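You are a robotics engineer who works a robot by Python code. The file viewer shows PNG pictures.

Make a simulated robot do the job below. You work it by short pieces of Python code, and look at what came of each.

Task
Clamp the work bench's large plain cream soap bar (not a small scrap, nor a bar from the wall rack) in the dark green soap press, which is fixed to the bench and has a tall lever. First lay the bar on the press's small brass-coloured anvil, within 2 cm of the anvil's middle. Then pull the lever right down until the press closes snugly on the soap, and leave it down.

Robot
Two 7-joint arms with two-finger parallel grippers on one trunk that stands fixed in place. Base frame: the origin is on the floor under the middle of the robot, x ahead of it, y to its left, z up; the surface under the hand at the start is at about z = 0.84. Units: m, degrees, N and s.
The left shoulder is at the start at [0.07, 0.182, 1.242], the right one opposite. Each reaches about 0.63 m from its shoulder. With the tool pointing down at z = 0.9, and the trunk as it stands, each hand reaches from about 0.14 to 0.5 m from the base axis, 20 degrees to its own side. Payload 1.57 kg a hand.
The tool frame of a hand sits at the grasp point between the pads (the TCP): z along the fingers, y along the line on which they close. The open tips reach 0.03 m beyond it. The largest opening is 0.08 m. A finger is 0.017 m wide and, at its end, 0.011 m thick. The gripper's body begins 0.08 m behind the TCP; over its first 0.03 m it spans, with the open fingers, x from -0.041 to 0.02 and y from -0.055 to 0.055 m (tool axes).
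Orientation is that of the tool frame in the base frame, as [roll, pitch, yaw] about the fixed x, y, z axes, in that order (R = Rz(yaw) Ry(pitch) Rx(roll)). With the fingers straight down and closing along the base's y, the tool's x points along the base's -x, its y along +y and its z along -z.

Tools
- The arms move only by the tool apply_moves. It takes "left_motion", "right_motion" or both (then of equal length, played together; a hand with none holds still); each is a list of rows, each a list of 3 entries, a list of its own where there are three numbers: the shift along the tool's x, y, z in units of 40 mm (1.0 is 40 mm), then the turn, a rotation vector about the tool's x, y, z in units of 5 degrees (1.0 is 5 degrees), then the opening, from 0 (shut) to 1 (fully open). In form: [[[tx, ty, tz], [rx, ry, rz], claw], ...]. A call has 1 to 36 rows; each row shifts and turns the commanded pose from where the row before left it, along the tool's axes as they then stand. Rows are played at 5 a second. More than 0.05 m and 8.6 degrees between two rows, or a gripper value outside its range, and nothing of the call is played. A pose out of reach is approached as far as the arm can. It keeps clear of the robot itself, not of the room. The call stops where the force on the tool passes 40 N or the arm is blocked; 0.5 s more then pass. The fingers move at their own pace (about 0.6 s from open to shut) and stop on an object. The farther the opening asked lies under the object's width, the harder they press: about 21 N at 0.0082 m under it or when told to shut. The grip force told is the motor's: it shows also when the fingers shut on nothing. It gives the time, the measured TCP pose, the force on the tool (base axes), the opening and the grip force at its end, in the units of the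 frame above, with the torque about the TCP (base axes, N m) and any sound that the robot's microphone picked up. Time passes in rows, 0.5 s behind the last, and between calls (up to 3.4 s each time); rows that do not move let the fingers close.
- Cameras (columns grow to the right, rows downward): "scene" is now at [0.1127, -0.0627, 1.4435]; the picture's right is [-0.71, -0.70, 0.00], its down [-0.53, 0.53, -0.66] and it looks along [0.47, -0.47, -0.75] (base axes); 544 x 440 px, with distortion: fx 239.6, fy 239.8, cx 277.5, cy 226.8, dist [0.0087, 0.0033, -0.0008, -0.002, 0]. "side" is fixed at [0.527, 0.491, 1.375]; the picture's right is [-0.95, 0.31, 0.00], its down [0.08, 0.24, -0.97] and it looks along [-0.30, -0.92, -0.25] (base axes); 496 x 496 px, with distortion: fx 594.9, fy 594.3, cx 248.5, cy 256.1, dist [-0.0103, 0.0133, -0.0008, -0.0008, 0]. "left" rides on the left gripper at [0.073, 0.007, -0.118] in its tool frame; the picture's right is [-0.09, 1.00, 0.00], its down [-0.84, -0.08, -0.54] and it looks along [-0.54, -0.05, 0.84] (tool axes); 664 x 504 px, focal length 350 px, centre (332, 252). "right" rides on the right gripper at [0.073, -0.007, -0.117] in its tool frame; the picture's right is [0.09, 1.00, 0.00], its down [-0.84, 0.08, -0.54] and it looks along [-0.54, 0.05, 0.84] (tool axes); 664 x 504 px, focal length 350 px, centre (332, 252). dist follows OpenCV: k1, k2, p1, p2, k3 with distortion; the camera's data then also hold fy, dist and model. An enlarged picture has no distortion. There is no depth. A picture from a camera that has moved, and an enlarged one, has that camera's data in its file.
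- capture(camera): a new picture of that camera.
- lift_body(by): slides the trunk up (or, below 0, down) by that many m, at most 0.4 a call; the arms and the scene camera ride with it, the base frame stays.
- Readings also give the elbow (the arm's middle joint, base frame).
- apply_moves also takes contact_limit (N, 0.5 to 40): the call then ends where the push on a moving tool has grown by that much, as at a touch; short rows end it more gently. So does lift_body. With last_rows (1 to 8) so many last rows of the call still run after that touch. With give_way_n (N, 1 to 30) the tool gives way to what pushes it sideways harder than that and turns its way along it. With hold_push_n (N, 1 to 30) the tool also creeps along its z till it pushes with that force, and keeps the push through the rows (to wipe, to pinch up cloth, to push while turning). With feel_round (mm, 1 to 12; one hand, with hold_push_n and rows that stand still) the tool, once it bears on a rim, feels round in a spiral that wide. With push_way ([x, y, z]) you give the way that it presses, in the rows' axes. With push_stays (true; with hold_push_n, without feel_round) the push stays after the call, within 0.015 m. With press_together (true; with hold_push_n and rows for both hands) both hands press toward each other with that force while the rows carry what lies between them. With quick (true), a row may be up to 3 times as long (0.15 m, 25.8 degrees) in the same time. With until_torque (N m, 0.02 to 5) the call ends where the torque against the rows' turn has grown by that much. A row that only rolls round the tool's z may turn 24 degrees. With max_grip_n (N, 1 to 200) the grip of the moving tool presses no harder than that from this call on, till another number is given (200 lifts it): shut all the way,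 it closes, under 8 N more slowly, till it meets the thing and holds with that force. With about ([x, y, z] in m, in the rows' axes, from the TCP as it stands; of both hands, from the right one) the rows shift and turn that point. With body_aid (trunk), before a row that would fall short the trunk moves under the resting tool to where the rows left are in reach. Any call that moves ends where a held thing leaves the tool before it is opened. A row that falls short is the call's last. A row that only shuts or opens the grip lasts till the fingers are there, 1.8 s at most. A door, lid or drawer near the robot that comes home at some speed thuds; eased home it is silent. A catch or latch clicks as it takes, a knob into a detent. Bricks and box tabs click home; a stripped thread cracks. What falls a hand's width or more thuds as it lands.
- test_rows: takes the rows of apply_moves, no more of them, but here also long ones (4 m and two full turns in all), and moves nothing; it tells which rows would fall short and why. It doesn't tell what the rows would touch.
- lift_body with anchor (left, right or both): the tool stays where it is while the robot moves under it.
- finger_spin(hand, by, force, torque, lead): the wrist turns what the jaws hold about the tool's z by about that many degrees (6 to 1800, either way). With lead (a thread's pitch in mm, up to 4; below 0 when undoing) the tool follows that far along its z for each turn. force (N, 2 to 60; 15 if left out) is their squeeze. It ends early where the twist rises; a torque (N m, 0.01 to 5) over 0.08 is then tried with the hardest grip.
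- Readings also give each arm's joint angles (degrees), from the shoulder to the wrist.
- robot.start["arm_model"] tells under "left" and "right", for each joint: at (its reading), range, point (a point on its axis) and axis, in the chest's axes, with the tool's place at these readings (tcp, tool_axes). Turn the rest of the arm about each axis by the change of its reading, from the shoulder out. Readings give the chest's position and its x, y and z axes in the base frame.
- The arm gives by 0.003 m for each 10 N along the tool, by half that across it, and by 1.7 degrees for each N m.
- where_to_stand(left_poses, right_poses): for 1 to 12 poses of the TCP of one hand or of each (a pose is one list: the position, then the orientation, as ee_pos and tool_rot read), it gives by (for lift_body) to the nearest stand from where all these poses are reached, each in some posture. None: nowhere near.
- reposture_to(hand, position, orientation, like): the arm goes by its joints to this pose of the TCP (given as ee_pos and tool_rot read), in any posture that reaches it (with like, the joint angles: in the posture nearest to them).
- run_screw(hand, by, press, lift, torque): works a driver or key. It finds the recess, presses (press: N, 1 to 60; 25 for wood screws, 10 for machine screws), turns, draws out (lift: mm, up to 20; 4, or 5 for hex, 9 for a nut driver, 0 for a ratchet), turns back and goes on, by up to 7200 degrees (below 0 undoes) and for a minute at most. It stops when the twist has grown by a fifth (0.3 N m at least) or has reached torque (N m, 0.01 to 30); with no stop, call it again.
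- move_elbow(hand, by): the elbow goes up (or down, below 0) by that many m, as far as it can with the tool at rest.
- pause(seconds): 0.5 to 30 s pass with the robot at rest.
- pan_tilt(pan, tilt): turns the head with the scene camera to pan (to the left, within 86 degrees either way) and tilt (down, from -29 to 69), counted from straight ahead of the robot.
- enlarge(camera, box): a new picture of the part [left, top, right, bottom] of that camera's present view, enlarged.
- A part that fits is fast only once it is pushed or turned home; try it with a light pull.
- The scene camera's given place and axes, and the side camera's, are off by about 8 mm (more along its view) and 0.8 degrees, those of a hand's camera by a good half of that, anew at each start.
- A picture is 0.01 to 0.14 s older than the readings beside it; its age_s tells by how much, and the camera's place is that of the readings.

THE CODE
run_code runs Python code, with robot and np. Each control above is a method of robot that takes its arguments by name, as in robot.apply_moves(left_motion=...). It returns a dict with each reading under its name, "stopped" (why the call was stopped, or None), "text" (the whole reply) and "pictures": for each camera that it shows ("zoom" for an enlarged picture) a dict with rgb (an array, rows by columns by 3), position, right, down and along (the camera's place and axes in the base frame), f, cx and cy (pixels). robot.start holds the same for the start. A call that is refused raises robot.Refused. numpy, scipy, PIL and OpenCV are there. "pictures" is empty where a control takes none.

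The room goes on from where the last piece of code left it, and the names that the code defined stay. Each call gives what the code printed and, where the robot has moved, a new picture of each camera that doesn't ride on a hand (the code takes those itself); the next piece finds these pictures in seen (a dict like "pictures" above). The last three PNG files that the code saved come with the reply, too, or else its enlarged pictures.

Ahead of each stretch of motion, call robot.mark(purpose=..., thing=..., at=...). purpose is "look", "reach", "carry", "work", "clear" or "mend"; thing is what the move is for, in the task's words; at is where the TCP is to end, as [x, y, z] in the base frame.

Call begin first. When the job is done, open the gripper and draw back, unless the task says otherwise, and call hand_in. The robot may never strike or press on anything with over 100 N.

Request:
begin()

```text
The code runs in /workdir/runs/start0.
clock: 0.0
left_ee_pos: [0.279, -0.0092, 1.2856]
left_tool_rot: [-179.9, 0.0, -179.9]
left_force: [-0.3, 0.2, -0.7]
left_wrist_torque: [-0.03, 0.03, -0.01]
left_finger_gap: 0.0802
left_gripper_force: 0.1
left_joint angles: [134.2, 0.4, -78.7, 65.0, -51.0, 115.1, -101.7]
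left_elbow: [0.225, 0.1625, 1.4005]
right_ee_pos: [0.2289, -0.3422, 1.34]
right_tool_rot: [-179.8, 0.2, 180.0]
right_force: [-0.1, -0.2, 0.8]
right_wrist_torque: [-0.01, 0.0, -0.01]
right_finger_gap: 0.0802
right_gripper_force: 0.0
right_joint angles: [158.3, -5.9, 99.1, 64.6, 25.0, 115.2, 111.0]
right_elbow: [0.1545, -0.1825, 1.4436]
trunk travel left (down, up): [-0.88, 0.06]
chest position: [0.0023, -0.0015, 1.2422]
chest axes: [[1.0, 0.0, -0.0019], [0.0, 1.0, 0.0013], [0.0019, -0.0013, 1.0]]
head pan, tilt: [-45.4, 48.3]
at 0 s; pictures: scene, side
```

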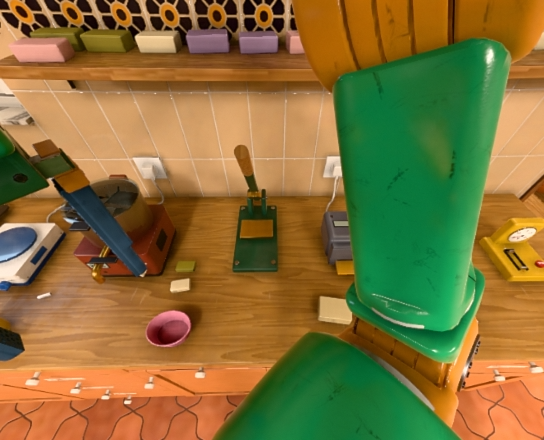

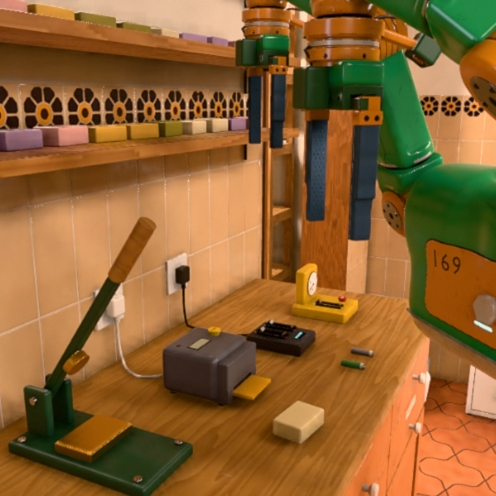

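```python
from PIL import Image
import cv2, json
print(robot.start.keys())
print(robot.start['arm_model'])
for k,v in robot.start['pictures'].items():
    print(k,{a:b for a,b in v.items() if a!='rgb'})
def sv(p,n): Image.fromarray(p['rgb']).save(n)
z1=robot.enlarge(camera='scene',box=[200,130,360,340])['pictures']['zoom']
z2=robot.enlarge(camera='side',box=[0,200,240,496])['pictures']['zoom']
z3=robot.enlarge(camera='side',box=[240,370,360,470])['pictures']['zoom']
for z in (z1,z2,z3): print(z['rgb'].shape,{a:b for a,b in z.items() if a!='rgb'})
sv(z1,'a.png');sv(z2,'b.png');sv(z3,'c.png')
```

```text
dict_keys(['stopped', 'text', 'clock', 'left_ee_pos', 'left_tool_rot', 'left_force', 'left_wrist_torque', 'left_finger_gap', 'left_gripper_force', 'left_joint angles', 'left_elbow', 'right_ee_pos', 'right_tool_rot', 'right_force', 'right_wrist_torque', 'right_finger_gap', 'right_gripper_force', 'right_joint angles', 'right_elbow', 'trunk travel left (down, up)', 'chest position', 'chest axes', 'head pan, tilt', 'pictures', 'arm_model'])
{'left': {'at': [134.2, 0.42, -78.71, 64.96, -50.96, 115.12, -101.65], 'range': [[-66.0, 170.0], [-23.0, 147.0], [-147.0, 147.0], [2.0, 144.0], [-164.0, 164.0], [-115.0, 115.0], [-172.0, 172.0]], 'point': [[0.0677, 0.1314, -0.0002], [0.0677, 0.1836, -0.0003], [0.1146, 0.1842, 0.0455], [0.221, 0.1635, 0.1555], [0.2486, 0.1159, 0.1959], [0.2738, -0.0054, 0.2547], [0.274, -0.0056, 0.1997]], 'axis': [[0.0, -1.0, 0.0013], [-0.6985, 0.0009, 0.7156], [-0.7156, -0.0083, -0.6985], [0.686, -0.1967, -0.7005], [-0.1837, 0.8848, -0.4283], [0.9789, 0.2042, 0.0021], [-0.0029, 0.0037, 1.0]], 'slides': [False, False, False, False, False, False, False], 'tcp': [0.2744, -0.0062, 0.0447], 'tool_axes': [[-1.0, -0.0023, -0.0029], [-0.0023, 1.0, -0.0037], [0.0029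, -0.0037, -1.0]]}, 'right': {'at': [158.33, -5.9, 99.06, 64.58, 24.98, 115.15, 111.02], 'range': [[-66.0, 170.0], [-23.0, 147.0], [-147.0, 147.0], [2.0, 144.0], [-164.0, 164.0], [-115.0, 115.0], [-172.0, 172.0]], 'point': [[0.0677, -0.1282, 0.0001], [0.0677, -0.1804, 0.0002], [0.0916, -0.1736, 0.0608], [0.1516, -0.1797, 0.203], [0.1781, -0.2225, 0.2492], [0.2223, -0.338, 0.3083], [0.2226, -0.3383, 0.2533]], 'axis': [[0.0, -1.0, 0.0013], [0.93, -0.0005, -0.3675], [0.3655, 0.1039, 0.925], [0.9125, 0.1561, -0.3782], [0.3228, -0.8425, 0.4312], [0.9332, 0.3592, 0.0032], [0.0054, -0.0052, -1.0]], 'slides': [False, False, False, False, False, False, False], 'tcp': [0.2235, -0.3391, 0.0983], 'tool_axes': [[-1.0, -0.0005, -0.0054], [-0.0005, 1.0, -0.0052], [0.0054, -0.0052, -1.0]]}}
scene {'position': array([ 0.1127, -0.0627,  1.4435]), 'right': array([-7.118e-01, -7.023e-01,  4.000e-04]), 'down': array([-0.526 ,  0.5327, -0.6629]), 'along': array([ 0.4654, -0.4721, -0.7487]), 'f': 239.6, 'cx': 277.5, 'cy': 226.8, 'fy': 239.8, 'dist': array([ 0.0087,  0.0033, -0.0008, -0.002 ,  0.    ]), 'model': 'radial', 'age_s': 0.044}
right {'position': array([ 0.1554, -0.3483,  1.4559]), 'right': array([-0.0928,  0.9957, -0.0033]), 'down': array([0.8362, 0.0797, 0.5427]), 'along': array([ 0.5406,  0.0476, -0.8399]), 'f': 350.2, 'cx': 332.0, 'cy': 252.0, 'age_s': 0.022}
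left {'position': array([ 0.2037, -0.0025,  1.4022]), 'right': array([ 8.850e-02,  9.961e-01, -2.000e-04]), 'down': array([ 0.838 , -0.0744,  0.5406]), 'along': array([ 0.5385, -0.048 , -0.8413]), 'f': 350.2, 'cx': 332.0, 'cy': 252.0, 'age_s': 0.027}
side {'position': array([0.527, 0.491, 1.375]), 'right': array([-0.9498,  0.313 ,  0.    ]), 'down': array([ 0.0793,  0.2408, -0.9673]), 'along': array([-0.3027, -0.9187, -0.2535]), 'f': 594.9, 'cx': 248.5, 'cy': 256.1, 'fy': 594.3, 'dist': array([-0.0103,  0.0133, -0.0008, -0.0008,  0.    ]), 'model': 'radial', 'age_s': 0.107}
(442, 544, 3) {'position': array([ 0.1127, -0.0627,  1.4435]), 'right': array([-7.118e-01, -7.023e-01,  4.000e-04]), 'down': array([-0.526 ,  0.5327, -0.6629]), 'along': array([ 0.4654, -0.4721, -0.7487]), 'f': 505.0, 'cx': 266.3, 'cy': 203.2, 'age_s': 0.044}
(496, 496, 3) {'position': array([0.527, 0.491, 1.375]), 'right': array([-0.9498,  0.313 ,  0.    ]), 'down': array([ 0.0793,  0.2408, -0.9673]), 'along': array([-0.3027, -0.9187, -0.2535]), 'f': 993.8, 'cx': 431.7, 'cy': 93.7, 'age_s': 0.107}
(496, 496, 3) {'position': array([0.527, 0.491, 1.375]), 'right': array([-0.9498,  0.313 ,  0.    ]), 'down': array([ 0.0793,  0.2408, -0.9673]), 'along': array([-0.3027, -0.9187, -0.2535]), 'f': 2453.1, 'cx': 34.7, 'cy': -429.8, 'age_s': 0.107}
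at 0 s; pictures: a.png, b.png, c.png
```

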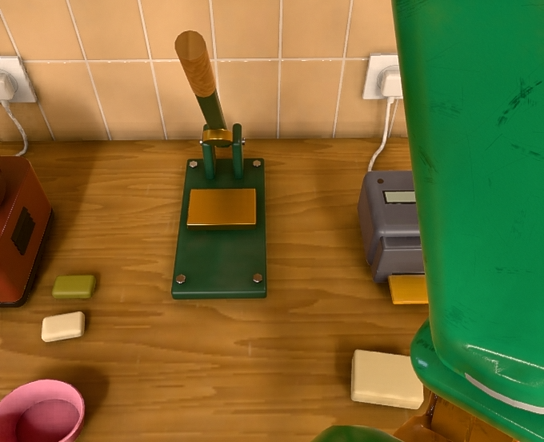

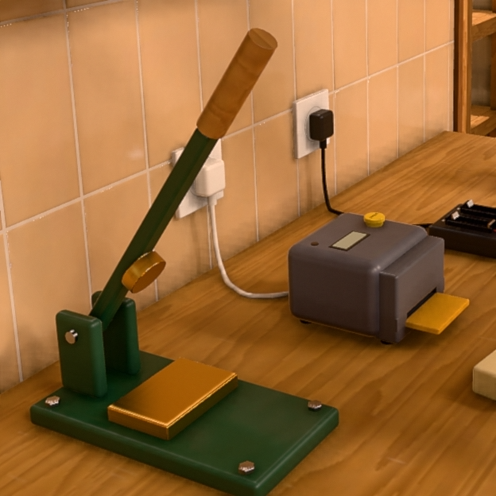

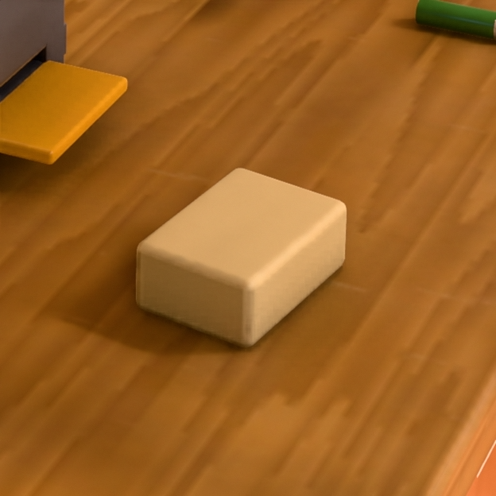

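```python
pl=robot.capture(camera='left')['pictures']['left']
pr=robot.capture(camera='right')['pictures']['right']
sv(pl,'a.png');sv(pr,'b.png')
z4=robot.enlarge(camera='scene',box=[215,135,305,280])['pictures']['zoom']; sv(z4,'c.png')
for z in (pl,pr,z4): print(z['rgb'].shape,{a:b for a,b in z.items() if a!='rgb'})
```

```text
(504, 664, 3) {'position': array([ 0.2037, -0.0025,  1.4022]), 'right': array([ 8.850e-02,  9.961e-01, -2.000e-04]), 'down': array([ 0.838 , -0.0744,  0.5406]), 'along': array([ 0.5385, -0.048 , -0.8413]), 'f': 350.2, 'cx': 332.0, 'cy': 252.0, 'age_s': 0.027}
(504, 664, 3) {'position': array([ 0.1554, -0.3483,  1.4559]), 'right': array([-0.0928,  0.9957, -0.0033]), 'down': array([0.8362, 0.0797, 0.5427]), 'along': array([ 0.5406,  0.0476, -0.8399]), 'f': 350.2, 'cx': 332.0, 'cy': 252.0, 'age_s': 0.022}
(442, 544, 3) {'position': array([ 0.1127, -0.0627,  1.4435]), 'right': array([-7.118e-01, -7.023e-01,  4.000e-04]), 'down': array([-0.526 ,  0.5327, -0.6629]), 'along': array([ 0.4654, -0.4721, -0.7487]), 'f': 730.8, 'cx': 325.0, 'cy': 279.2, 'age_s': 0.044}
at 0 s; pictures: a.png, b.png, c.png
```

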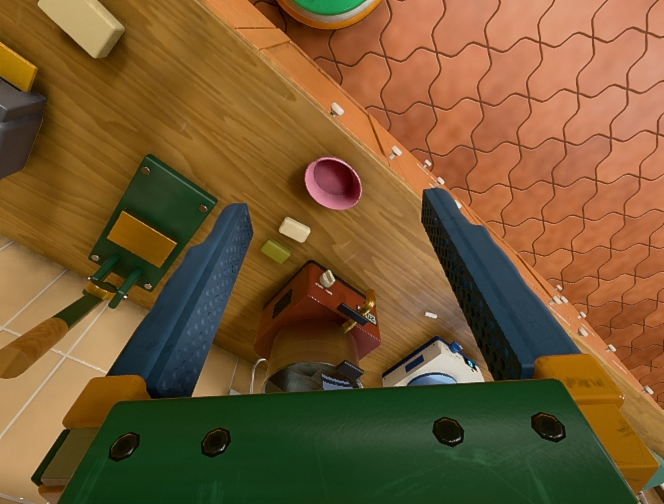

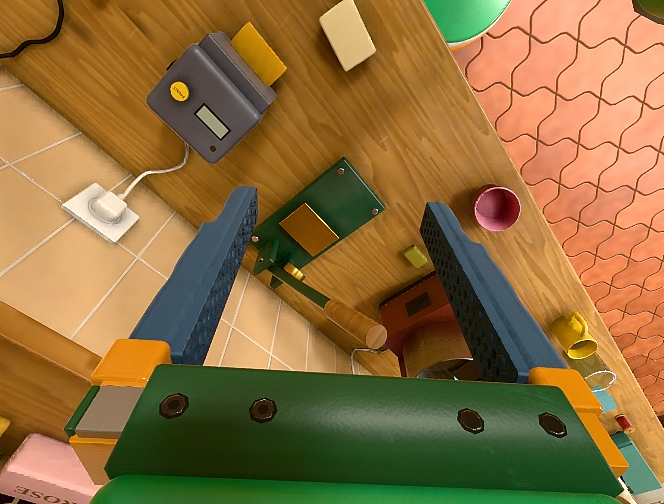

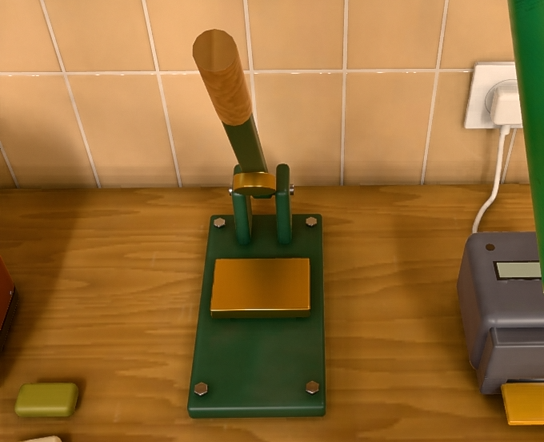

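```python
z5=robot.enlarge(camera='right',box=[240,145,400,355])['pictures']['zoom']; sv(z5,'a.png')
z6=robot.enlarge(camera='left',box=[0,145,230,385])['pictures']['zoom']; sv(z6,'b.png')
z7=robot.enlarge(camera='right',box=[290,0,410,90])['pictures']['zoom']; sv(z7,'c.png')
for z in (z5,z6,z7): print(z['rgb'].shape,{a:b for a,b in z.items() if a!='rgb'})
```

```text
(504, 664, 3) {'position': array([ 0.1554, -0.3483,  1.4559]), 'right': array([-0.0928,  0.9957, -0.0033]), 'down': array([0.8362, 0.0797, 0.5427]), 'along': array([ 0.5406,  0.0476, -0.8399]), 'f': 840.6, 'cx': 360.8, 'cy': 256.8, 'age_s': 0.022}
(504, 664, 3) {'position': array([ 0.2037, -0.0025,  1.4022]), 'right': array([ 8.850e-02,  9.961e-01, -2.000e-04]), 'down': array([ 0.838 , -0.0744,  0.5406]), 'along': array([ 0.5385, -0.048 , -0.8413]), 'f': 735.5, 'cx': 697.2, 'cy': 224.7, 'age_s': 0.027}
(504, 664, 3) {'position': array([ 0.1554, -0.3483,  1.4559]), 'right': array([-0.0928,  0.9957, -0.0033]), 'down': array([0.8362, 0.0797, 0.5427]), 'along': array([ 0.5406,  0.0476, -0.8399]), 'f': 1938.0, 'cx': 232.4, 'cy': 1394.4, 'age_s': 0.022}
at 0 s; pictures: a.png, b.png, c.png
```

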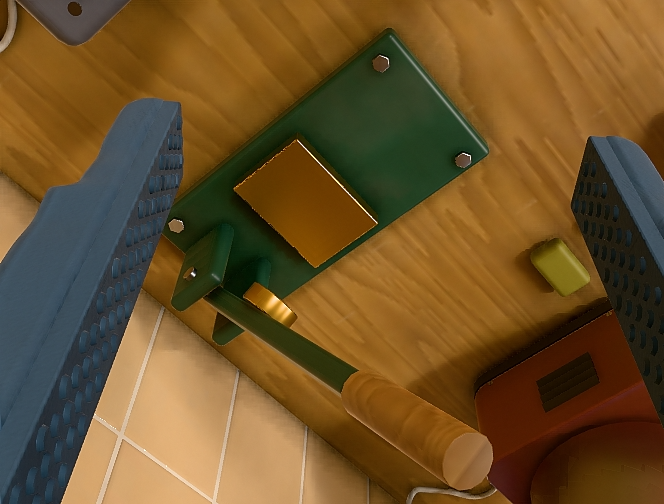

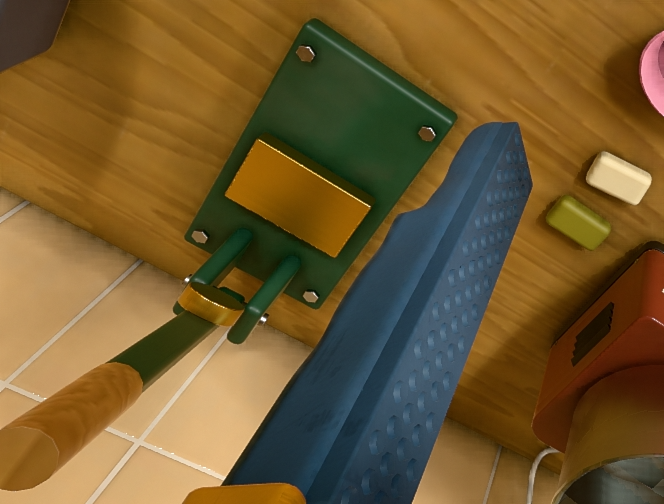

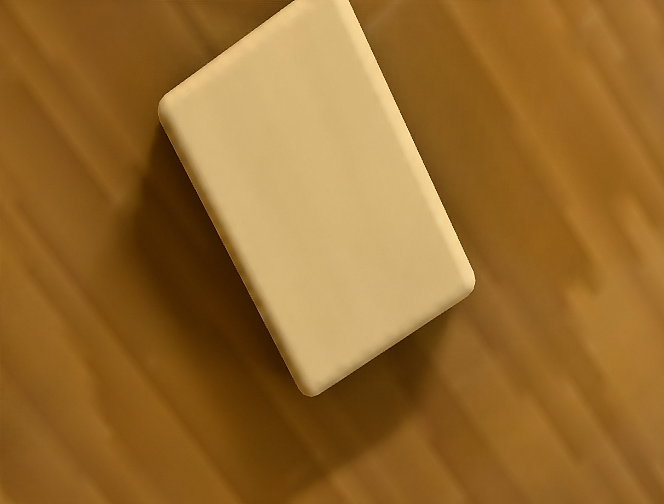

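```python
from scipy.optimize import least_squares
from scipy.spatial.transform import Rotation as Rot
np.set_printoptions(precision=4,suppress=True)
def ray(p,u,v):
    d=np.array(p['along'])+(u-p['cx'])/p['f']*np.array(p['right'])+(v-p['cy'])/p.get('fy',p['f'])*np.array(p['down'])
    return np.array(p['position']),d/np.linalg.norm(d)
def proj(p,X):
    d=np.array(X)-p['position']; z=d@p['along']
    return np.array([p['cx']+p['f']*(d@p['right'])/z,p['cy']+p.get('fy',p['f'])*(d@p['down'])/z]).T
def tri(obs):
    A=np.zeros((3,3));b=np.zeros(3)
    for p,uv in obs:
        o,d=ray(p,*uv);M=np.eye(3)-np.outer(d,d);A+=M;b+=M@o
    X=np.linalg.solve(A,b)
    return X,[round(1000*np.linalg.norm(np.cross(X-ray(p,*uv)[0],ray(p,*uv)[1])),1) for p,uv in obs]
def onz(p,u,v,z):
    o,d=ray(p,u,v);return o+d*(z-o[2])/d[2]
O={'bFL':[(z4,(201,387)),(z2,(247,466)),(z5,(463,159)),(z6,(427,133))],
'bFR':[(z4,(312,386)),(z2,(314,405)),(z5,(381,63)),(z6,(305,53))],
'bBL':[(z4,(219,222)),(z2,(52,401)),(z6,(310,296))],
'bBR':[(z4,(311,221)),(z5,(176,226)),(z6,(199,236))],
'aBL':[(z4,(215,259)),(z2,(108,407)),(z5,(315,267)),(z6,(336,256))],
'aBR':[(z4,(309,258)),(z2,(180,358)),(z5,(234,188)),(z6,(226,194))],
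'aFR':[(z4,(310,309)),(z2,(237,374)),(z5,(297,139)),(z6,(258,139))],
'aFL':[(z4,(211,310)),(z2,(167,427)),(z5,(377,222)),(z6,(371,206))],
'end':[(z4,(214,48)),(z2,(262,38)),(z5,(468,460)),(z6,(25,457))],
'pL':[(z4,(231,191)),(z2,(71,337)),(z6,(265,320))],
'pR':[(z4,(293,190)),(z5,(189,274)),(z6,(186,281))]}
for k,o in O.items(): print(k,*tri(o))
z8=robot.enlarge(camera='left',box=[20,0,140,90])['pictures']['zoom']; sv(z8,'a.png')
z9=robot.enlarge(camera='scene',box=[295,275,385,345])['pictures']['zoom']; sv(z9,'b.png')
z10=robot.enlarge(camera='side',box=[10,330,150,470])['pictures']['zoom']; sv(z10,'c.png')
```

```text
bFL [ 0.4459 -0.2444  0.8658] [np.float64(12.4), np.float64(1.8), np.float64(7.6), np.float64(5.2)]
bFR [ 0.3737 -0.3169  0.8662] [np.float64(12.3), np.float64(2.4), np.float64(6.8), np.float64(6.2)]
bBL [ 0.6048 -0.3998  0.8661] [np.float64(9.9), np.float64(1.6), np.float64(9.4)]
bBR [ 0.5197 -0.4639  0.8785] [np.float64(12.8), np.float64(7.0), np.float64(6.6)]
aBL [ 0.5526 -0.3531  0.876 ] [np.float64(12.8), np.float64(2.7), np.float64(8.6), np.float64(6.4)]
aBR [ 0.4835 -0.4221  0.8762] [np.float64(12.8), np.float64(3.4), np.float64(8.3), np.float64(6.9)]
aFR [ 0.4353 -0.3746  0.8765] [np.float64(11.3), np.float64(2.4), np.float64(7.0), np.float64(5.7)]
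aFL [ 0.5044 -0.3063  0.875 ] [np.float64(11.6), np.float64(2.6), np.float64(8.2), np.float64(5.4)]
end [ 0.411  -0.2815  1.2164] [np.float64(7.9), np.float64(3.3), np.float64(6.1), np.float64(5.0)]
pL [ 0.5828 -0.4048  0.9246] [np.float64(8.3), np.float64(1.0), np.float64(8.4)]
pR [ 0.5265 -0.4444  0.9337] [np.float64(11.0), np.float64(6.4), np.float64(5.1)]
at 0 s; pictures: a.png, b.png, c.png
```

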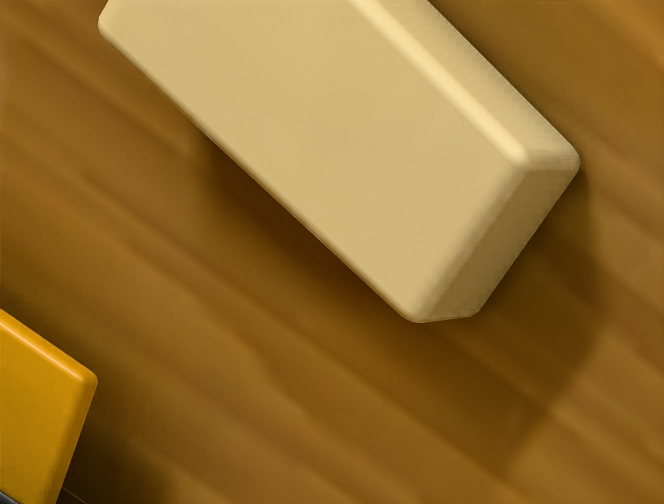

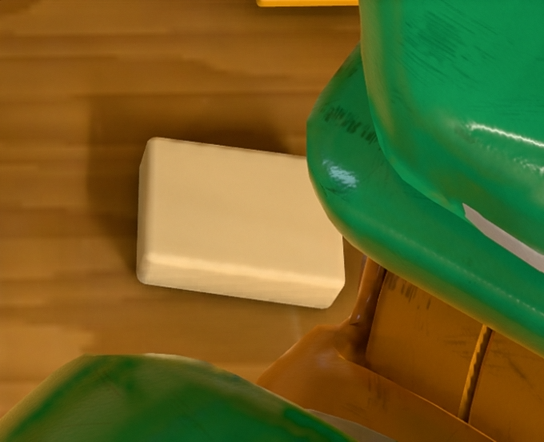

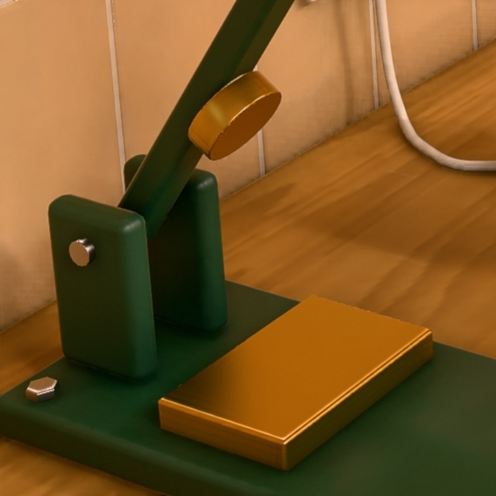

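```python
def Rof(rpy): return Rot.from_euler('xyz',rpy,degrees=True).as_matrix()
S=robot.start
def tips(r,h):
    R=Rof(r[h+'_tool_rot']);p=np.array(r[h+'_ee_pos']);g=r[h+'_finger_gap']/2
    return np.array([p+R@np.array([x,s*y,0.03]) for s in (-1,1) for x,y in ((-.0085,g),(.0085,g),(.0085,g+.011),(-.0085,g+.011))])
def draw(p,pts,n=None,col=(255,0,0),im=None,r=2):
    im=p['rgb'].copy() if im is None else im
    for X in pts:
        u,v=proj(p,X)
        if abs(u)<5000 and abs(v)<5000: cv2.circle(im,(int(round(u)),int(round(v))),r,col,-1)
    if n: Image.fromarray(im).save(n)
    return im
z11=robot.enlarge(camera='side',box=[235,105,385,255])['pictures']['zoom']
z12=robot.enlarge(camera='scene',box=[0,220,170,380])['pictures']['zoom']
z13=robot.enlarge(camera='right',box=[200,150,480,300])['pictures']['zoom']
T=np.vstack([tips(S,'left'),tips(S,'right')])
draw(z11,T,'a.png');draw(z12,T[:8],'b.png');draw(z13,T[8:],'c.png');
```

```text
at 0 s; pictures: a.png, b.png, c.png
```

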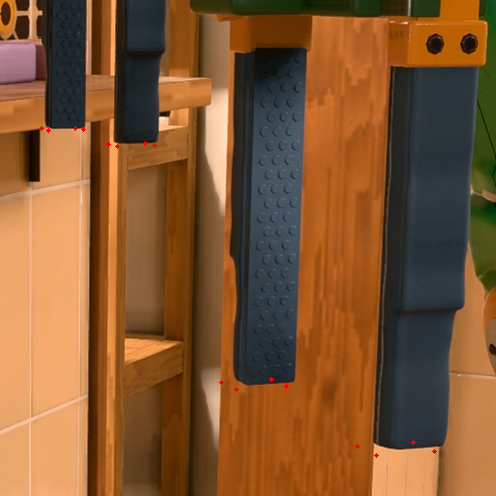

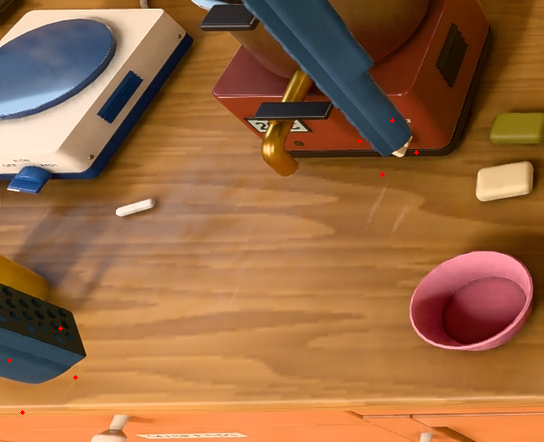

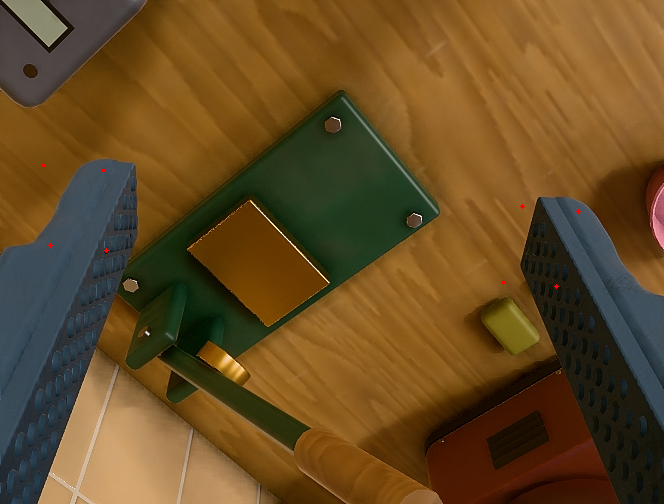

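```python
z14=robot.enlarge(camera='side',box=[220,0,470,250])['pictures']['zoom']; sv(z14,'a.png')
z15=robot.enlarge(camera='right',box=[130,10,300,170])['pictures']['zoom']; sv(z15,'b.png')
z16=robot.enlarge(camera='side',box=[150,305,285,440])['pictures']['zoom']; sv(z16,'c.png')
```

```text
at 0 s; pictures: a.png, b.png, c.png
```

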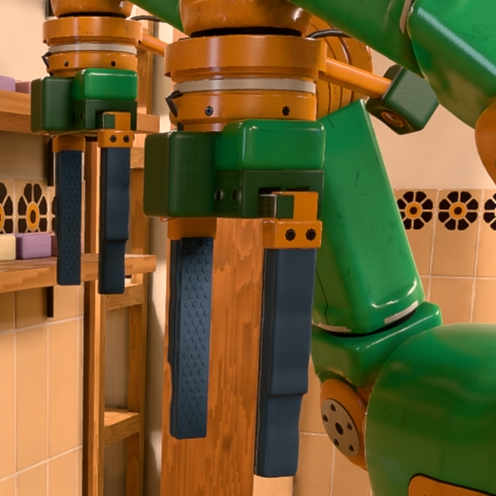

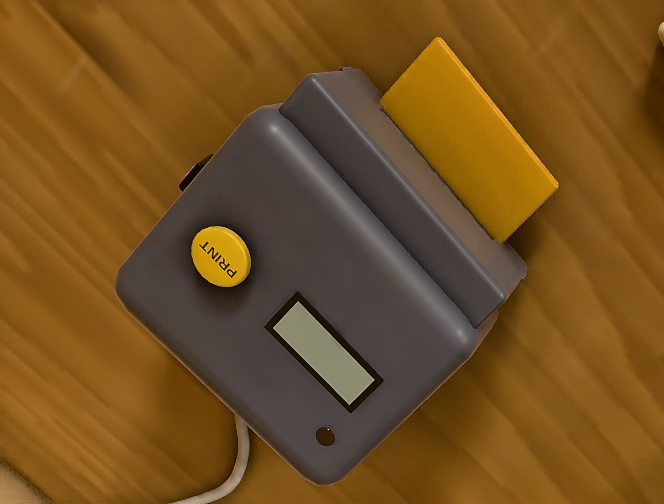

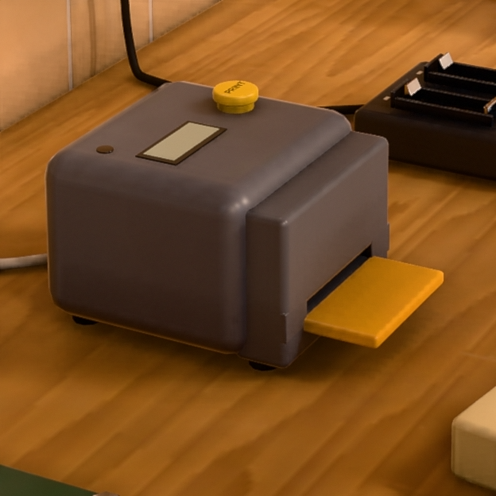

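```python
for z,n in [(z1,'scene'),(z4,'scene'),(z9,'scene'),(z12,'scene'),(z2,'side'),(z3,'side'),(z10,'side'),(z11,'side'),(z14,'side'),(z16,'side'),(z5,'right'),(z7,'right'),(z13,'right'),(z15,'right'),(pr,'right'),(z6,'left'),(z8,'left'),(pl,'left')]: z['cam']=n
O.update({'led':[(z15,(325,436)),(z16,(105,149)),(z4,(490,247))],
'btn':[(z15,(219,256)),(z16,(235,90))],
'tFL':[(z15,(558,185)),(z16,(377,337)),(z8,(96,376))],
'tFR':[(z15,(439,37)),(z16,(443,272))],
'dFL':[(z15,(383,380)),(z16,(176,165)),(z4,(498,281))],
'dBL':[(z15,(350,412)),(z16,(136,156)),(z4,(493,261))],
'prFL':[(z15,(507,300)),(z16,(285,222))],
'sBL':[(z3,(136,246)),(z7,(309,400)),(z8,(416,326)),(z9,(148,136))],
'sFL':[(z3,(249,282)),(z7,(479,286)),(z8,(528,162)),(z9,(144,254))],
'sFR':[(z3,(349,204)),(z9,(345,278))],
'sBR':[(z3,(240,166)),(z7,(155,103)),(z8,(95,25))],
'sFLb':[(z3,(250,349)),(z8,(583,162)),(z9,(136,283))],
'sBLb':[(z3,(136,305)),(z8,(475,317))],
'sFRb':[(z3,(346,264)),(z9,(329,309))]})
def corr(p,c):
    B=np.array([p['right'],p['down'],p['along']]).T
    B2=B@Rot.from_rotvec(c[3:]).as_matrix()
    q=dict(p);q['position']=p['position']+B@c[:3];q['right'],q['down'],q['along']=B2.T
    return q
TL,TR=tips(S,'left'),tips(S,'right')
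K=[]
for p,X,d,s in [(z11,TL[:4].mean(0),(10,-3),3),(z11,TL[4:].mean(0),(11,-4),3),(z11,TR[:4].mean(0),(3,-1),2),(z11,TR[4:].mean(0),(4,-2),2),
   (z13,(TR[0]+TR[1]+TR[4]+TR[5])/4,(24,-10),8),(z12,TL[:4].mean(0),(0,-15),8),(z12,TL[4:].mean(0),(13,-20),8)]:
    K.append((p,X,proj(p,X)+d,s))
cams=['scene','side','left','right']
def BA():
    keys=list(O)
    x0=np.r_[np.zeros(24),np.concatenate([tri(O[k])[0] for k in keys])]
    def res(x):
        C={n:x[6*i:6*i+6] for i,n in enumerate(cams)};P=dict(zip(keys,x[24:].reshape(-1,3)));r=[]
        for n in cams:
            s=1 if n in('scene','side') else .55
            r+=list(C[n]/(s*np.array([.005,.005,.008,.008,.008,.008])))
        for k in keys:
            for p,uv in O[k]:
                s=max(1.0,p['f']/900)*(2.5 if k[0]=='s' else 1)
                r+=list((proj(corr(p,C[p['cam']]),P[k])-uv)/s)
        for p,X,uv,s in K: r+=list((proj(corr(p,C[p['cam']]),X)-uv)/s)
        for g in (['bFL','bFR','bBL','bBR'],['aBL','aBR','aFR','aFL'],['pL','pR'],['sBL','sFL','sFR','sBR'],['sFLb','sBLb','sFRb']):
            zz=np.array([P[k][2] for k in g]); r+=list((zz-zz.mean())/.0003)
        r.append((P['sFLb'][2]-.84)/.004)
        return np.array(r)
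    s=least_squares(res,x0,loss='soft_l1',x_scale=.01)
    print('cost',s.cost,len(s.fun))
    return {n:s.x[6*i:6*i+6] for i,n in enumerate(cams)},dict(zip(keys,s.x[24:].reshape(-1,3)))
C,P=BA()
for n in C: print(n,C[n][:3],np.degrees(C[n][3:]))
piv=(P['pL']+P['pR'])/2
U=(P['bFL']+P['bFR']-P['bBL']-P['bBR']);U[2]=0;U/=np.linalg.norm(U);Z=np.array([0,0,1.]);V=np.cross(Z,U)
print(piv,U,V)
def loc(X): d=np.array(X)-piv; return np.array([d@U,d@V,np.array(X)[...,2]]).T
for k in P: print(k,P[k],loc(P[k]))
```

```text
cost 23.634055983371706 212
scene [ 0.0015  0.0034 -0.0068] [-0.4079  0.5044  0.1414]
side [-0.004   0.0018  0.0043] [ 0.1022  0.1754 -0.0263]
left [-0.0028  0.004  -0.004 ] [-0.0111  0.1267 -0.5168]
right [-0.0038  0.0025 -0.0097] [-0.5105 -0.225   0.0754]
[ 0.5597 -0.4324  0.9231] [-0.7087  0.7055  0.    ] [-0.7055 -0.7087  0.    ]
bFL [ 0.4473 -0.2476  0.8641] [ 0.21   -0.0516  0.8641]
bFR [ 0.3742 -0.3213  0.8641] [0.2098 0.0521 0.8641]
bBL [ 0.6042 -0.4035  0.8641] [-0.0111 -0.0519  0.8641]
bBR [ 0.5308 -0.4775  0.8641] [-0.0113  0.0524  0.8641]
aBL [ 0.555  -0.3581  0.8738] [ 0.0557 -0.0494  0.8738]
aBR [ 0.4854 -0.428   0.8737] [0.0558 0.0494 0.8737]
aFR [ 0.437  -0.3799  0.8738] [0.124  0.0494 0.8738]
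aFL [ 0.5062 -0.3102  0.8737] [ 0.1241 -0.0488  0.8737]
end [ 0.4136 -0.285   1.2169] [ 0.2075 -0.0014  1.2169]
pL [ 0.5825 -0.4083  0.9231] [ 0.0008 -0.0331  0.9231]
pR [ 0.5369 -0.4564  0.9232] [-0.0008  0.0331  0.9232]
led [ 0.3297 -0.5212  0.9361] [0.1003 0.2252 0.9361]
btn [ 0.2516 -0.557   0.9445] [0.1305 0.3057 0.9445]
tFL [ 0.2198 -0.4194  0.8616] [0.2501 0.2306 0.8616]
tFR [ 0.1642 -0.4745  0.8648] [0.2506 0.3088 0.8648]
dFL [ 0.3003 -0.4916  0.9355] [0.142  0.225  0.9355]
dBL [ 0.3169 -0.5082  0.9361] [0.1185 0.225  0.9361]
prFL [ 0.262  -0.435   0.9248] [0.2092 0.2119 0.9248]
sBL [ 0.2154 -0.329   0.8696] [0.3169 0.1696 0.8696]
sFL [ 0.1848 -0.2875  0.8696] [0.3679 0.1618 0.8696]
sFR [ 0.1223 -0.3355  0.8696] [0.3783 0.2399 0.8696]
sBR [ 0.1515 -0.3755  0.8696] [0.3295 0.2477 0.8696]
sFLb [ 0.1845 -0.2883  0.8411] [0.3675 0.1626 0.8411]
sBLb [ 0.2151 -0.3301  0.8411] [0.3164 0.1707 0.8411]
sFRb [ 0.1212 -0.3342  0.8411] [0.38   0.2398 0.8411]
at 0 s; pictures: none, as the robot has not moved
```

```python
def W(u,v,z): return np.array([*(piv+u*U+v*V)[:2],z])
def Rt(head,t):
    h=np.array([np.cos(np.radians(head)),np.sin(np.radians(head)),0]);t=np.radians(t)
    x=h*np.cos(t)-Z*np.sin(t); z=-h*np.sin(t)-Z*np.cos(t)
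    return np.array([x,np.cross(z,x),z]).T
def hv(head): return np.array([np.cos(np.radians(head)),np.sin(np.radians(head)),0])
def pose(p,R): return [*map(float,p),*map(float,Rot.from_matrix(R).as_euler('xyz',degrees=True))]
sc=np.mean([P[k] for k in('sBL','sFL','sFR','sBR')],0)
d=P['sFR']+P['sBR']-P['sFL']-P['sBL']; hs=np.degrees(np.arctan2(d[1],d[0]))%360
hV=np.degrees(np.arctan2(V[1],V[0]))%360; hU=hV-90
print(sc,hs,hV)
pg=sc+0.02*hv(hs);pg[2]=.873;Rg=Rt(hs,40)
def lev(a,r=.31): return W(r*np.cos(np.radians(a)),0,piv[2]+r*np.sin(np.radians(a)))
for off in (0,5,8,10,12,15,20):
    pp=W(.092,0,.906)+.02*hv(hV-off)
    r=robot.where_to_stand(right_poses=[pose(pg,Rg),pose(pp,Rt(hV-off,40)),pose(lev(55),Rt(hU,55)),pose(lev(0),Rt(hU,0))])
    print(off,r['text'])
sp=corr(S['pictures']['scene'],C['scene'])
print('bench edge',loc(onz(sp,100,368,.84)),loc(onz(sp,250,366,.84)),'wall',loc(onz(sp,200,197,.84)),'base',loc([0,0,0]))
# arm model
AM=S['arm_model']['right']
def FK(q,chest):
    R=np.eye(3);t=np.zeros(3);pts=[]
    for i in range(7):
        a=np.array(AM['axis'][i]);a/=np.linalg.norm(a);p=np.array(AM['point'][i]);pts.append(R@p+t+chest)
        Ri=Rot.from_rotvec(a*np.radians(q[i]-AM['at'][i])).as_matrix()
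        t=R@(p-Ri@p)+t;R=R@Ri
    return R@np.array(AM['tcp'])+t+chest,R@np.array(AM['tool_axes']).T,np.array(pts)
q=np.array(AM['at'])
for e in (2,10,20,30,40,50):
    q[3]=e;pts=FK(q,0)[2];print(e,np.linalg.norm(pts[5]-pts[1]))
```

```text
[ 0.1685 -0.3319  0.8696] 216.7498879493949 225.13270506973296
0 by: None
5 by: None
8 by: None
10 by: None
12 by: -0.2
15 by: -0.1
20 by: -0.1
bench edge [ 0.4648 -0.3324  0.84  ] [ 0.4661 -0.0012  0.84  ] wall [-0.0965 -0.2218  0.84  ] base [0.7017 0.0884 0.    ]
2 0.4206447403793718
10 0.4222367039526391
20 0.4213384061242871
30 0.4172384955494655
40 0.40996832545708745
50 0.3995835081114945
at 0 s; pictures: scene, side
```

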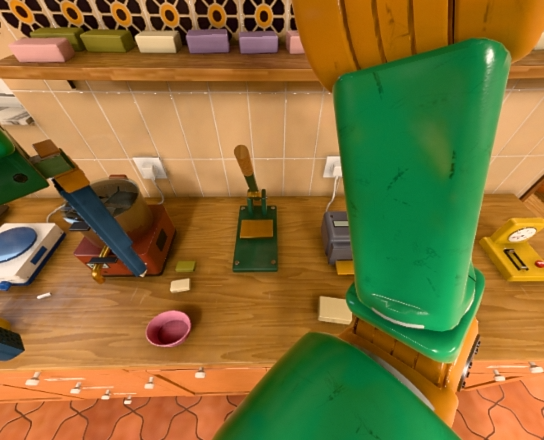

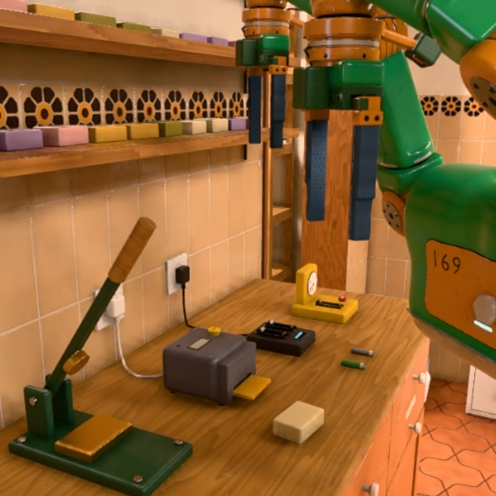

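```python
lim=np.array(AM['range'])
def IK(p,R,chest,q0):
    def f(q):
        a,b,_=FK(q,chest)
        m=(q-lim.mean(1))/(lim[:,1]-lim[:,0])*2
        return np.r_[(a-p)*1000,np.degrees(Rot.from_matrix(b.T@R).as_rotvec())*3,m**6*.5,(q-q0)*.002]
    s=least_squares(f,np.clip(q0,lim[:,0]+.1,lim[:,1]-.1),bounds=(lim[:,0],lim[:,1]))
    return s.x,np.linalg.norm(s.fun[:6])
for dz in (-.15,):
    ch=np.array(S['chest position'])+[0,0,dz];q=np.array(AM['at'])
    pp=W(.092,0,.906)+.02*hv(hV-13);Rp=Rt(hV-13,40)
    for n,p,R in [('pre',pg-.08*Rg[:,2],Rg),('g',pg,Rg),('up',pg+[0,0,.08],Rg),('mid',W(.22,.05,.95),Rp),('above',pp+[0,0,.015],Rp),('place',pp,Rp),('back',pp-.05*Rp[:,2],Rp),
       ('lpre',lev(55)-.07*Rt(hU,55)[:,2],Rt(hU,55)),('l55',lev(55),Rt(hU,55)),('l30',lev(30),Rt(hU,30)),('l0',lev(0),Rt(hU,0)),
       ('lpre',lev(55)-.07*Rt(hU,70)[:,2],Rt(hU,70)),('l55',lev(55),Rt(hU,70)),('l30',lev(30),Rt(hU,45)),('l0',lev(0),Rt(hU,15))]:
        q,e=IK(p,R,ch,q);pts=FK(q,ch)[2]
        print(n,q.round(0),round(e,2),'elb',loc(pts[3]),'wr',loc(pts[5]),round(np.linalg.norm(pts[5]-pts[1]),3))
c4=corr(z4,C['scene']);c2=corr(z2,C['side']);c5=corr(z5,C['right']);c6=corr(z6,C['left']);c10=corr(z10,C['side'])
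def onv(p,u,v,vv=0):
    o,d=ray(p,u,v);return o+d*(vv-(o-piv)@V)/(d@V)
for n,X in [('handle start',onv(c2,210,130)),('end',P['end']),('die face',onv(c10,246,126)),('die lowest',onv(c10,213,159,-.015)),('h top',onv(c2,226,72)),('h bot',onv(c2,253,87))]:
    l=loc(X);print(n,l,np.hypot(l[0],l[2]-piv[2]),np.degrees(np.arctan2(l[2]-piv[2],l[0])))
```

```text
pre [146.  47.  75. 109.  55.  93.  -6.] 0.0 elb [0.3519 0.2419 1.2071] wr [0.3782 0.409  1.0951] 0.282
g [135.  48.  97. 119.  68.  80. -11.] 0.0 elb [0.3325 0.2261 1.183 ] wr [0.3707 0.3581 1.0338] 0.251
up [143.  33.  81. 121.  57.  91.  -3.] 0.0 elb [0.3561 0.1936 1.2316] wr [0.3707 0.3581 1.1138] 0.245
mid [127.   2. 116. 111.  90.  83.  42.] 0.0 elb [0.3763 0.0618 1.2155] wr [0.2504 0.1816 1.1108] 0.274
above [100.  20. 112.  52. 106.  85.  75.] 0.0 elb [0.3183 0.0957 1.1196] wr [0.1269 0.1511 1.0818] 0.397
place [ 96.  20. 111.  51. 110.  86.  74.] 0.0 elb [0.3175 0.0944 1.1068] wr [0.1269 0.1511 1.0668] 0.398
back [107.  22. 112.  57.  99.  89.  70.] 0.0 elb [0.3188 0.1069 1.1417] wr [0.1341 0.1824 1.1051] 0.39
lpre [ 97. -23.  15.  94. 104. 115. 164.] 7.3 elb [ 0.4389 -0.0292  1.1384] wr [ 0.4024 -0.0006  1.3359] 0.32
l55 [ 88. -18.  20.  95. 112. 108. 167.] 0.0 elb [ 0.4183 -0.0239  1.108 ] wr [0.3499 0.     1.2975] 0.317
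l30 [ 96. -23.  45.  89.  95. 115. 160.] 61.06 elb [ 0.4285 -0.0265  1.1285] wr [0.2965 0.014  1.2771] 0.331
l0 [ 86. -23.  75.  88.  92. 115. 160.] 53.76 elb [ 0.4215 -0.0261  1.0842] wr [0.2285 0.0181 1.1282] 0.333
lpre [ 78. -21.  -2. 116. 108. 114. 164.] 0.0 elb [ 0.4352 -0.0319  1.0725] wr [0.441  0.     1.2728] 0.26
l55 [ 73. -16.   9. 112. 120. 101. 169.] 0.0 elb [ 0.4172 -0.0195  1.0514] wr [0.3752 0.     1.2488] 0.273
l30 [ 54. -23.  -1. 127. 109. 115. 170.] 39.01 elb [ 0.4599 -0.0163  0.9916] wr [ 0.4159 -0.0071  1.1894] 0.227
l0 [ 27. -23.  14. 131. 132. 115. 172.] 72.18 elb [0.5012 0.0323 0.9212] wr [0.3716 0.0179 1.0766] 0.214
handle start [0.1492 0.     1.1336] 0.2580081633428987 54.66262323945416
end [ 0.2075 -0.0014  1.2169] 0.3596386672239421 54.76297020719749
die face [0.0697 0.     0.9836] 0.09226514546612898 40.93511198984946
die lowest [ 0.064  -0.015   0.9734] 0.08139511285232795 38.141262553055036
h top [0.1691 0.     1.1855] 0.31212834808483336 57.199254845021414
h bot [0.1954 0.     1.1759] 0.3195140122862321 52.290872152177606
at 0 s; pictures: none, as the robot has not moved
```

```python
def swivel(pts):
    n=pts[5]-pts[1];n/=np.linalg.norm(n);e=pts[3]-pts[1];e-=n*(e@n)
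    dn=-Z+n*n[2];dn/=np.linalg.norm(dn);out=np.cross(dn,n)
    return np.degrees(np.arctan2(e@out,e@dn))
rng=np.random.default_rng(0)
def best(p,R,ch,n=6):
    out=[]
    for i in range(n):
        q0=np.array([rng.uniform(0,140),rng.uniform(10,90),rng.uniform(-30,110),90,rng.uniform(-100,100),rng.choice([70,70,-70]),rng.uniform(-120,120)])
        q,e=IK(p,R,ch,q0)
        if e<.5: out.append((round(np.minimum(q-lim[:,0],lim[:,1]-q).min()),q.round(0),round(swivel(FK(q,ch)[2]))))
    o=[]
    for s in (1,-1):
        c=[x for x in out if x[1][5]*s>0]
        if c:o.append(max(c,key=lambda x:x[0]))
    return o
import time;t0=time.time()
for dz in (-.15,0):
    ch=np.array(S['chest position'])+[0,0,dz]
    for a,t in [(55,90),(55,70),(55,55),(30,65),(30,45),(30,30),(2,45),(2,30),(2,15),(2,0)]:
        print(dz,a,t,best(lev(a),Rt(hU,t),ch,5))
print(time.time()-t0)
```

```text
-0.15 55 90 [(8, array([ 144.,   46., -129.,  126., -143.,  107.,  -74.]), 118), (18, array([ 52.,   1.,  -7., 126., -48., -93.,   5.]), 7)]
-0.15 55 70 [(12, array([ 145.,   47., -115.,  112.,   59., -103.,   91.]), 109)]
-0.15 55 55 [(14, array([ 146.,   44., -113.,   95., -106.,  101., -100.]), 106), (6, array([  88.,  -17.,   19.,   95.,  -66., -109.,  -12.]), -25)]
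-0.15 30 65 [(0, array([ 44., -23., -14., 137., 106., 111., 172.]), -6), (2, array([ -35.,  145.,   58.,  137.,   76., -108.,  130.]), 127)]
-0.15 30 45 []
-0.15 30 30 [(11, array([-28., 136.,  57., 109., -77.,  96., -84.]), 115), (11, array([-28., 136.,  56., 109., 104., -95.,  96.]), 116)]
-0.15 2 45 [(0, array([  15.,  -21.,  -18.,  142.,  -63., -115.,   12.]), -14)]
-0.15 2 30 [(9, array([-48., 138.,  50., 135., -98.,  82., -49.]), 120), (9, array([ 115.,   49., -110.,  135.,   77.,  -97.,  128.]), 105)]
-0.15 2 15 [(20, array([ 115.,   56., -107.,  124.,  -90.,   91.,  -69.]), 100)]
-0.15 2 0 [(24, array([ 110.,   58., -102.,  110.,  -78.,   91.,  -84.]), 95), (22, array([106.,  59., -97., 110., 100., -93.,  96.]), 93)]
0 55 90 [(16, array([  16.,   16.,  -16.,  128.,  127.,   82., -137.]), 20), (16, array([ 17.,  18., -18., 128., -52., -85.,  45.]), 24)]
0 55 70 [(13, array([  32.,    5.,   -7.,  128.,  139.,  101., -159.]), 8), (16, array([ 31.,  -4.,  -2., 128., -46., -94.,  14.]), -2)]
0 55 55 [(17, array([ 124.,   55., -116.,  120., -125.,   98.,  -76.]), 105), (13, array([-38., 134.,  41., 120.,  63., -85., 112.]), 121)]
0 30 65 [(5, array([ 115.,   20., -142.,  137., -127.,  107.,  -16.]), 133), (7, array([  1.,  -5., -22., 137., -60., -93.,  34.]), -5)]
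0 30 45 [(2, array([  20.,  -14.,   -7.,  136.,  129.,  113., -166.]), -11), (4, array([  19.,  -17.,   -6.,  136.,  -52., -111.,   12.]), -13)]
0 30 30 [(16, array([ 111.,   55., -109.,  128., -109.,   94.,  -64.]), 101), (16, array([ 105.,   56., -103.,  128.,   70.,  -98.,  115.]), 97)]
0 2 45 [(21, array([-11.,  -2., -19., 123., -45., -88.,  54.]), -8)]
0 2 30 [(20, array([  77.,   45., -113.,  124., -139.,   90.,  -45.]), 100), (14, array([  -2.,   -7.,   -8.,  124.,  -31., -101.,   39.]), -9)]
0 2 15 [(26, array([  70.,   54.,  -96.,  118., -125.,   83.,  -66.]), 93)]
0 2 0 [(26, array([  49.,   54.,  -63.,  106., -114.,   89.,  -88.]), 77), (22, array([ 44.,  52., -55., 106.,  63., -93.,  90.]), 71)]
5.469503879547119
at 0 s; pictures: none, as the robot has not moved
```

```python
def Rl(a,b,s=-1):
    a=np.radians(a);b=np.radians(b)
    l=U*np.cos(a)+Z*np.sin(a);n=-U*np.sin(a)+Z*np.cos(a)
    z=-V*np.cos(b)-n*np.sin(b);x=s*l
    return np.array([x,np.cross(z,x),z]).T
ch=np.array(S['chest position'])+[0,0,-.15]
print('start swivel',swivel(FK(AM['at'],ch)[2]))
def IKs(p,R,chest,q0,sw):
    def f(q):
        a,b,pts=FK(q,chest)
        return np.r_[(a-p)*1000,np.degrees(Rot.from_matrix(b.T@R).as_rotvec())*3,(swivel(pts)-sw+180)%360-180]
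    s=least_squares(f,q0);return s.x
def marg(q): return round(np.minimum(q-lim[:,0],lim[:,1]-q).min())
q0=np.array([96,20,111,51,110,86,74.])
sws=[-90,-120,-150,-180,-210,-240,-270,-300]
def scan(n,p,R):
    q=q0.copy();o=[]
    for sw in sws:
        q=IKs(p,R,ch,q,sw);o.append(marg(q))
        if sw==-150:qq=q.round(0)
    print(n,o,qq)
scan('g',pg,Rg);scan('mid',W(.22,.05,.95),Rp);scan('p',pp,Rp)
for b in (15,30,45,60,90):
    print('turn',np.degrees(Rot.from_matrix(Rp.T@Rl(55,b)).magnitude()))
    for a in (55,30,2): scan(f'b{b} a{a}',lev(a),Rl(a,b))
```

```text
start swivel -139.52780005066427
g [-7, 19, 21, -16, -50, -81, -108, -135] [149.  48.  92. 119.  62.  71.  -7.]
mid [-6, 19, 23, 10, -4, -25, -88, -176] [137.   8. 124. 111.  82.  71.  42.]
p [20, 31, 8, -15, -41, -77, -130, -178] [110.  28. 139.  51.  77.  69.  73.]
turn 65.52863628341379
b15 a55 [-16, -11, -2, 2, -23, -52, -92, -143] [130.  31. 122.  41. 108. 117.  49.]
b15 a30 [-44, -23, 1, 12, -7, -30, -82, -170] [139.  11. 120. 107.  87. 114. -25.]
b15 a2 [-36, -14, 9, 3, 6, -63, -130, -156] [118.  23. 138. 122.  93. 102. -89.]
turn 69.22732739354579
b30 a55 [-91, -91, -91, -92, -64, -31, -7, -5] [108.  46.  -4.  12. 255. 118.  78.]
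b30 a30 [-39, -18, 5, 10, -4, -15, -29, -43] [141.   9. 120.  95.  77. 110. -15.]
b30 a2 [-26, -1, 14, 6, 1, -40, -120, -160] [129.  12. 133. 128.  92.  89. -80.]
turn 75.43882711278178
b45 a55 [-89, -89, -89, -89, -59, -26, -12, -10] [111.  43.  -8.  12. 253. 123.  77.]
b45 a30 [-34, -14, 5, 4, -15, -36, -75, -166] [141.   8. 123.  81.  67. 110.  -4.]
b45 a2 [-14, 8, 14, 2, -4, -23, -107, -175] [137.  -0. 133. 129.  88.  75. -66.]
turn 83.59636692259424
b60 a55 [-86, -87, -86, -95, -95, -95, -95, -95] [112.  40. -10.  12. 250. 129.  75.]
b60 a30 [-29, -13, 2, -4, -28, -56, -97, -151] [138.   9. 128.  64.  57. 113.   7.]
b60 a2 [-8, -2, 9, -6, -18, -28, -67, -35] [143. -10. 138. 126.  78.  61. -46.]
turn 103.77770971433888
b90 a55 [-77, -77, -77, -87, -87, -87, -87, -87] [115.  32. -21.  12. 241. 143.  61.]
b90 a30 [-67, -67, -79, -79, -79, -79, -79, -79] [110.  23. -44.  12. 243. 141.  45.]
b90 a2 [-21, -14, -6, -26, -46, -73, -120, -170] [145. -19. 153. 108.  39.  54.   5.]
at 0 s; pictures: none, as the robot has not moved
```

```python
AX=np.array(AM['axis']);AX/=np.linalg.norm(AX,axis=1)[:,None];PT=np.array(AM['point']);AT=np.array(AM['at'])
KX=[np.array([[0,-a[2],a[1]],[a[2],0,-a[0]],[-a[1],a[0],0]]) for a in AX]
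TCP=np.array(AM['tcp']);TA=Rot.from_matrix(np.array(AM['tool_axes']).T).as_matrix()
def FKJ(q,chest):
    R=np.eye(3);t=np.zeros(3);pts=np.zeros((7,3));ax=np.zeros((7,3));d=np.radians(q-AT)
    for i in range(7):
        pts[i]=R@PT[i]+t+chest;ax[i]=R@AX[i]
        Ri=np.eye(3)+np.sin(d[i])*KX[i]+(1-np.cos(d[i]))*KX[i]@KX[i]
        t=R@(PT[i]-Ri@PT[i])+t;R=R@Ri
    p=R@TCP+t+chest
    return p,R@TA,pts,np.vstack([np.cross(ax,p-pts).T,ax.T*.2])
def track(q,p,R,chest,it=12):
    q=q.copy()
    for i in range(it):
        a,b,pts,J=FKJ(q,chest)
        e=np.r_[p-a,.2*Rot.from_matrix(R@b.T).as_rotvec()]
        dq=np.degrees(J.T@np.linalg.solve(J@J.T+1e-5*np.eye(6),e))
        if i<it-3:
            n=np.linalg.svd(J)[2][-1];g=np.exp(-(q-lim[:,0])/12)-np.exp(-(lim[:,1]-q)/12)
            w=np.exp(-(q-lim[:,0])/12)+np.exp(-(lim[:,1]-q)/12)
            dq+=n*np.clip(12*(g@n)/(w@n**2),-4,4)
        q+=dq*min(1,15/np.abs(dq).max())
    return q,np.linalg.norm(e)
from scipy.spatial.transform import Slerp
res=[]
t0=time.time()
for dz in (-.05,0,.04):
  ch=np.array(S['chest position'])+[0,0,dz]
  p1=W(.13,.10,.98+dz+.15);q1,_=track(q0,p1,Rp,ch,25)
  for s in (-1,1):
   for b in (0,15,30,45,60,90):
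    for g in (-40,-20,0,20,40):
        G=Rot.from_euler('y',g,degrees=True).as_matrix()
        q=q1.copy();sl=Slerp([0,1],Rot.from_matrix([Rp,Rl(55,b,s)@G]));ms=[]
        for f in (.33,.66): q,e=track(q,p1+(lev(55,.30)-p1)*f,sl(f).as_matrix(),ch,8)
        for a in (55,42,28,14,0):
            q,e=track(q,lev(a,.30),Rl(a,b,s)@G,ch);ms.append(marg(q) if e<1e-3 else -99)
            if ms[-1]<0:break
        res.append((min(ms),dz,s,b,g,ms,round(np.degrees(Rot.from_matrix(Rp.T@Rl(55,b,s)@G).magnitude()))))
res.sort(key=lambda x:-x[0])
for r in res[:30]:print(r)
print(time.time()-t0)
```

```text
(1, 0.04, -1, 15, 0, [1, 5, 3, 1, 3], 66)
(-1, -0.05, -1, 15, 0, [4, 10, 8, 3, -1], 66)
(-1, 0, -1, 15, 0, [2, 7, 4, 0, -1], 66)
(-1, 0.04, -1, 0, 0, [3, -1], 65)
(-2, -0.05, -1, 30, 20, [10, 22, 20, 9, -2], 59)
(-2, 0, -1, 0, 20, [18, 11, -2], 50)
(-2, 0, -1, 30, 20, [13, 20, 15, 6, -2], 59)
(-3, -0.05, -1, 15, 40, [25, 16, -3], 45)
(-3, 0, -1, 15, 20, [19, 17, 8, -3], 53)
(-3, 0, -1, 45, 40, [22, 15, 9, -3], 66)
(-3, 0.04, -1, 15, 20, [17, 14, 5, -3], 53)
(-3, 0.04, -1, 30, 20, [14, 18, 13, 4, -3], 59)
(-4, 0, -1, 0, 0, [6, 2, -4], 65)
(-4, 0.04, 1, 0, -40, [-4], 147)
(-4, 0.04, 1, 0, -20, [-4], 144)
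(-5, 0, -1, 0, 40, [24, 9, -5], 40)
(-5, 0.04, -1, 0, 20, [14, 6, -5], 50)
(-5, 0.04, -1, 45, 40, [25, 16, 9, -5], 66)
(-5, 0.04, -1, 60, 40, [18, 14, 6, -5], 79)
(-6, -0.05, -1, 0, 40, [20, 9, -6], 40)
(-6, -0.05, -1, 30, 40, [24, 15, 2, -6], 55)
(-6, 0, -1, 30, 40, [28, 18, 4, -6], 55)
(-6, 0, -1, 60, 40, [12, 14, 5, -6], 79)
(-7, -0.05, -1, 0, 0, [9, 6, 0, -7], 65)
(-7, -0.05, -1, 45, 40, [16, 14, 8, -7], 66)
(-7, 0, -1, 0, -20, [-7], 82)
(-7, 0.04, -1, 0, 40, [22, 11, -7], 40)
(-8, -0.05, -1, 0, -20, [-8], 82)
(-9, -0.05, -1, 15, 20, [19, 21, 14, 0, -9], 53)
(-9, 0, 1, 0, -20, [-9], 144)
1.1557364463806152
at 0 s; pictures: none, as the robot has not moved
```

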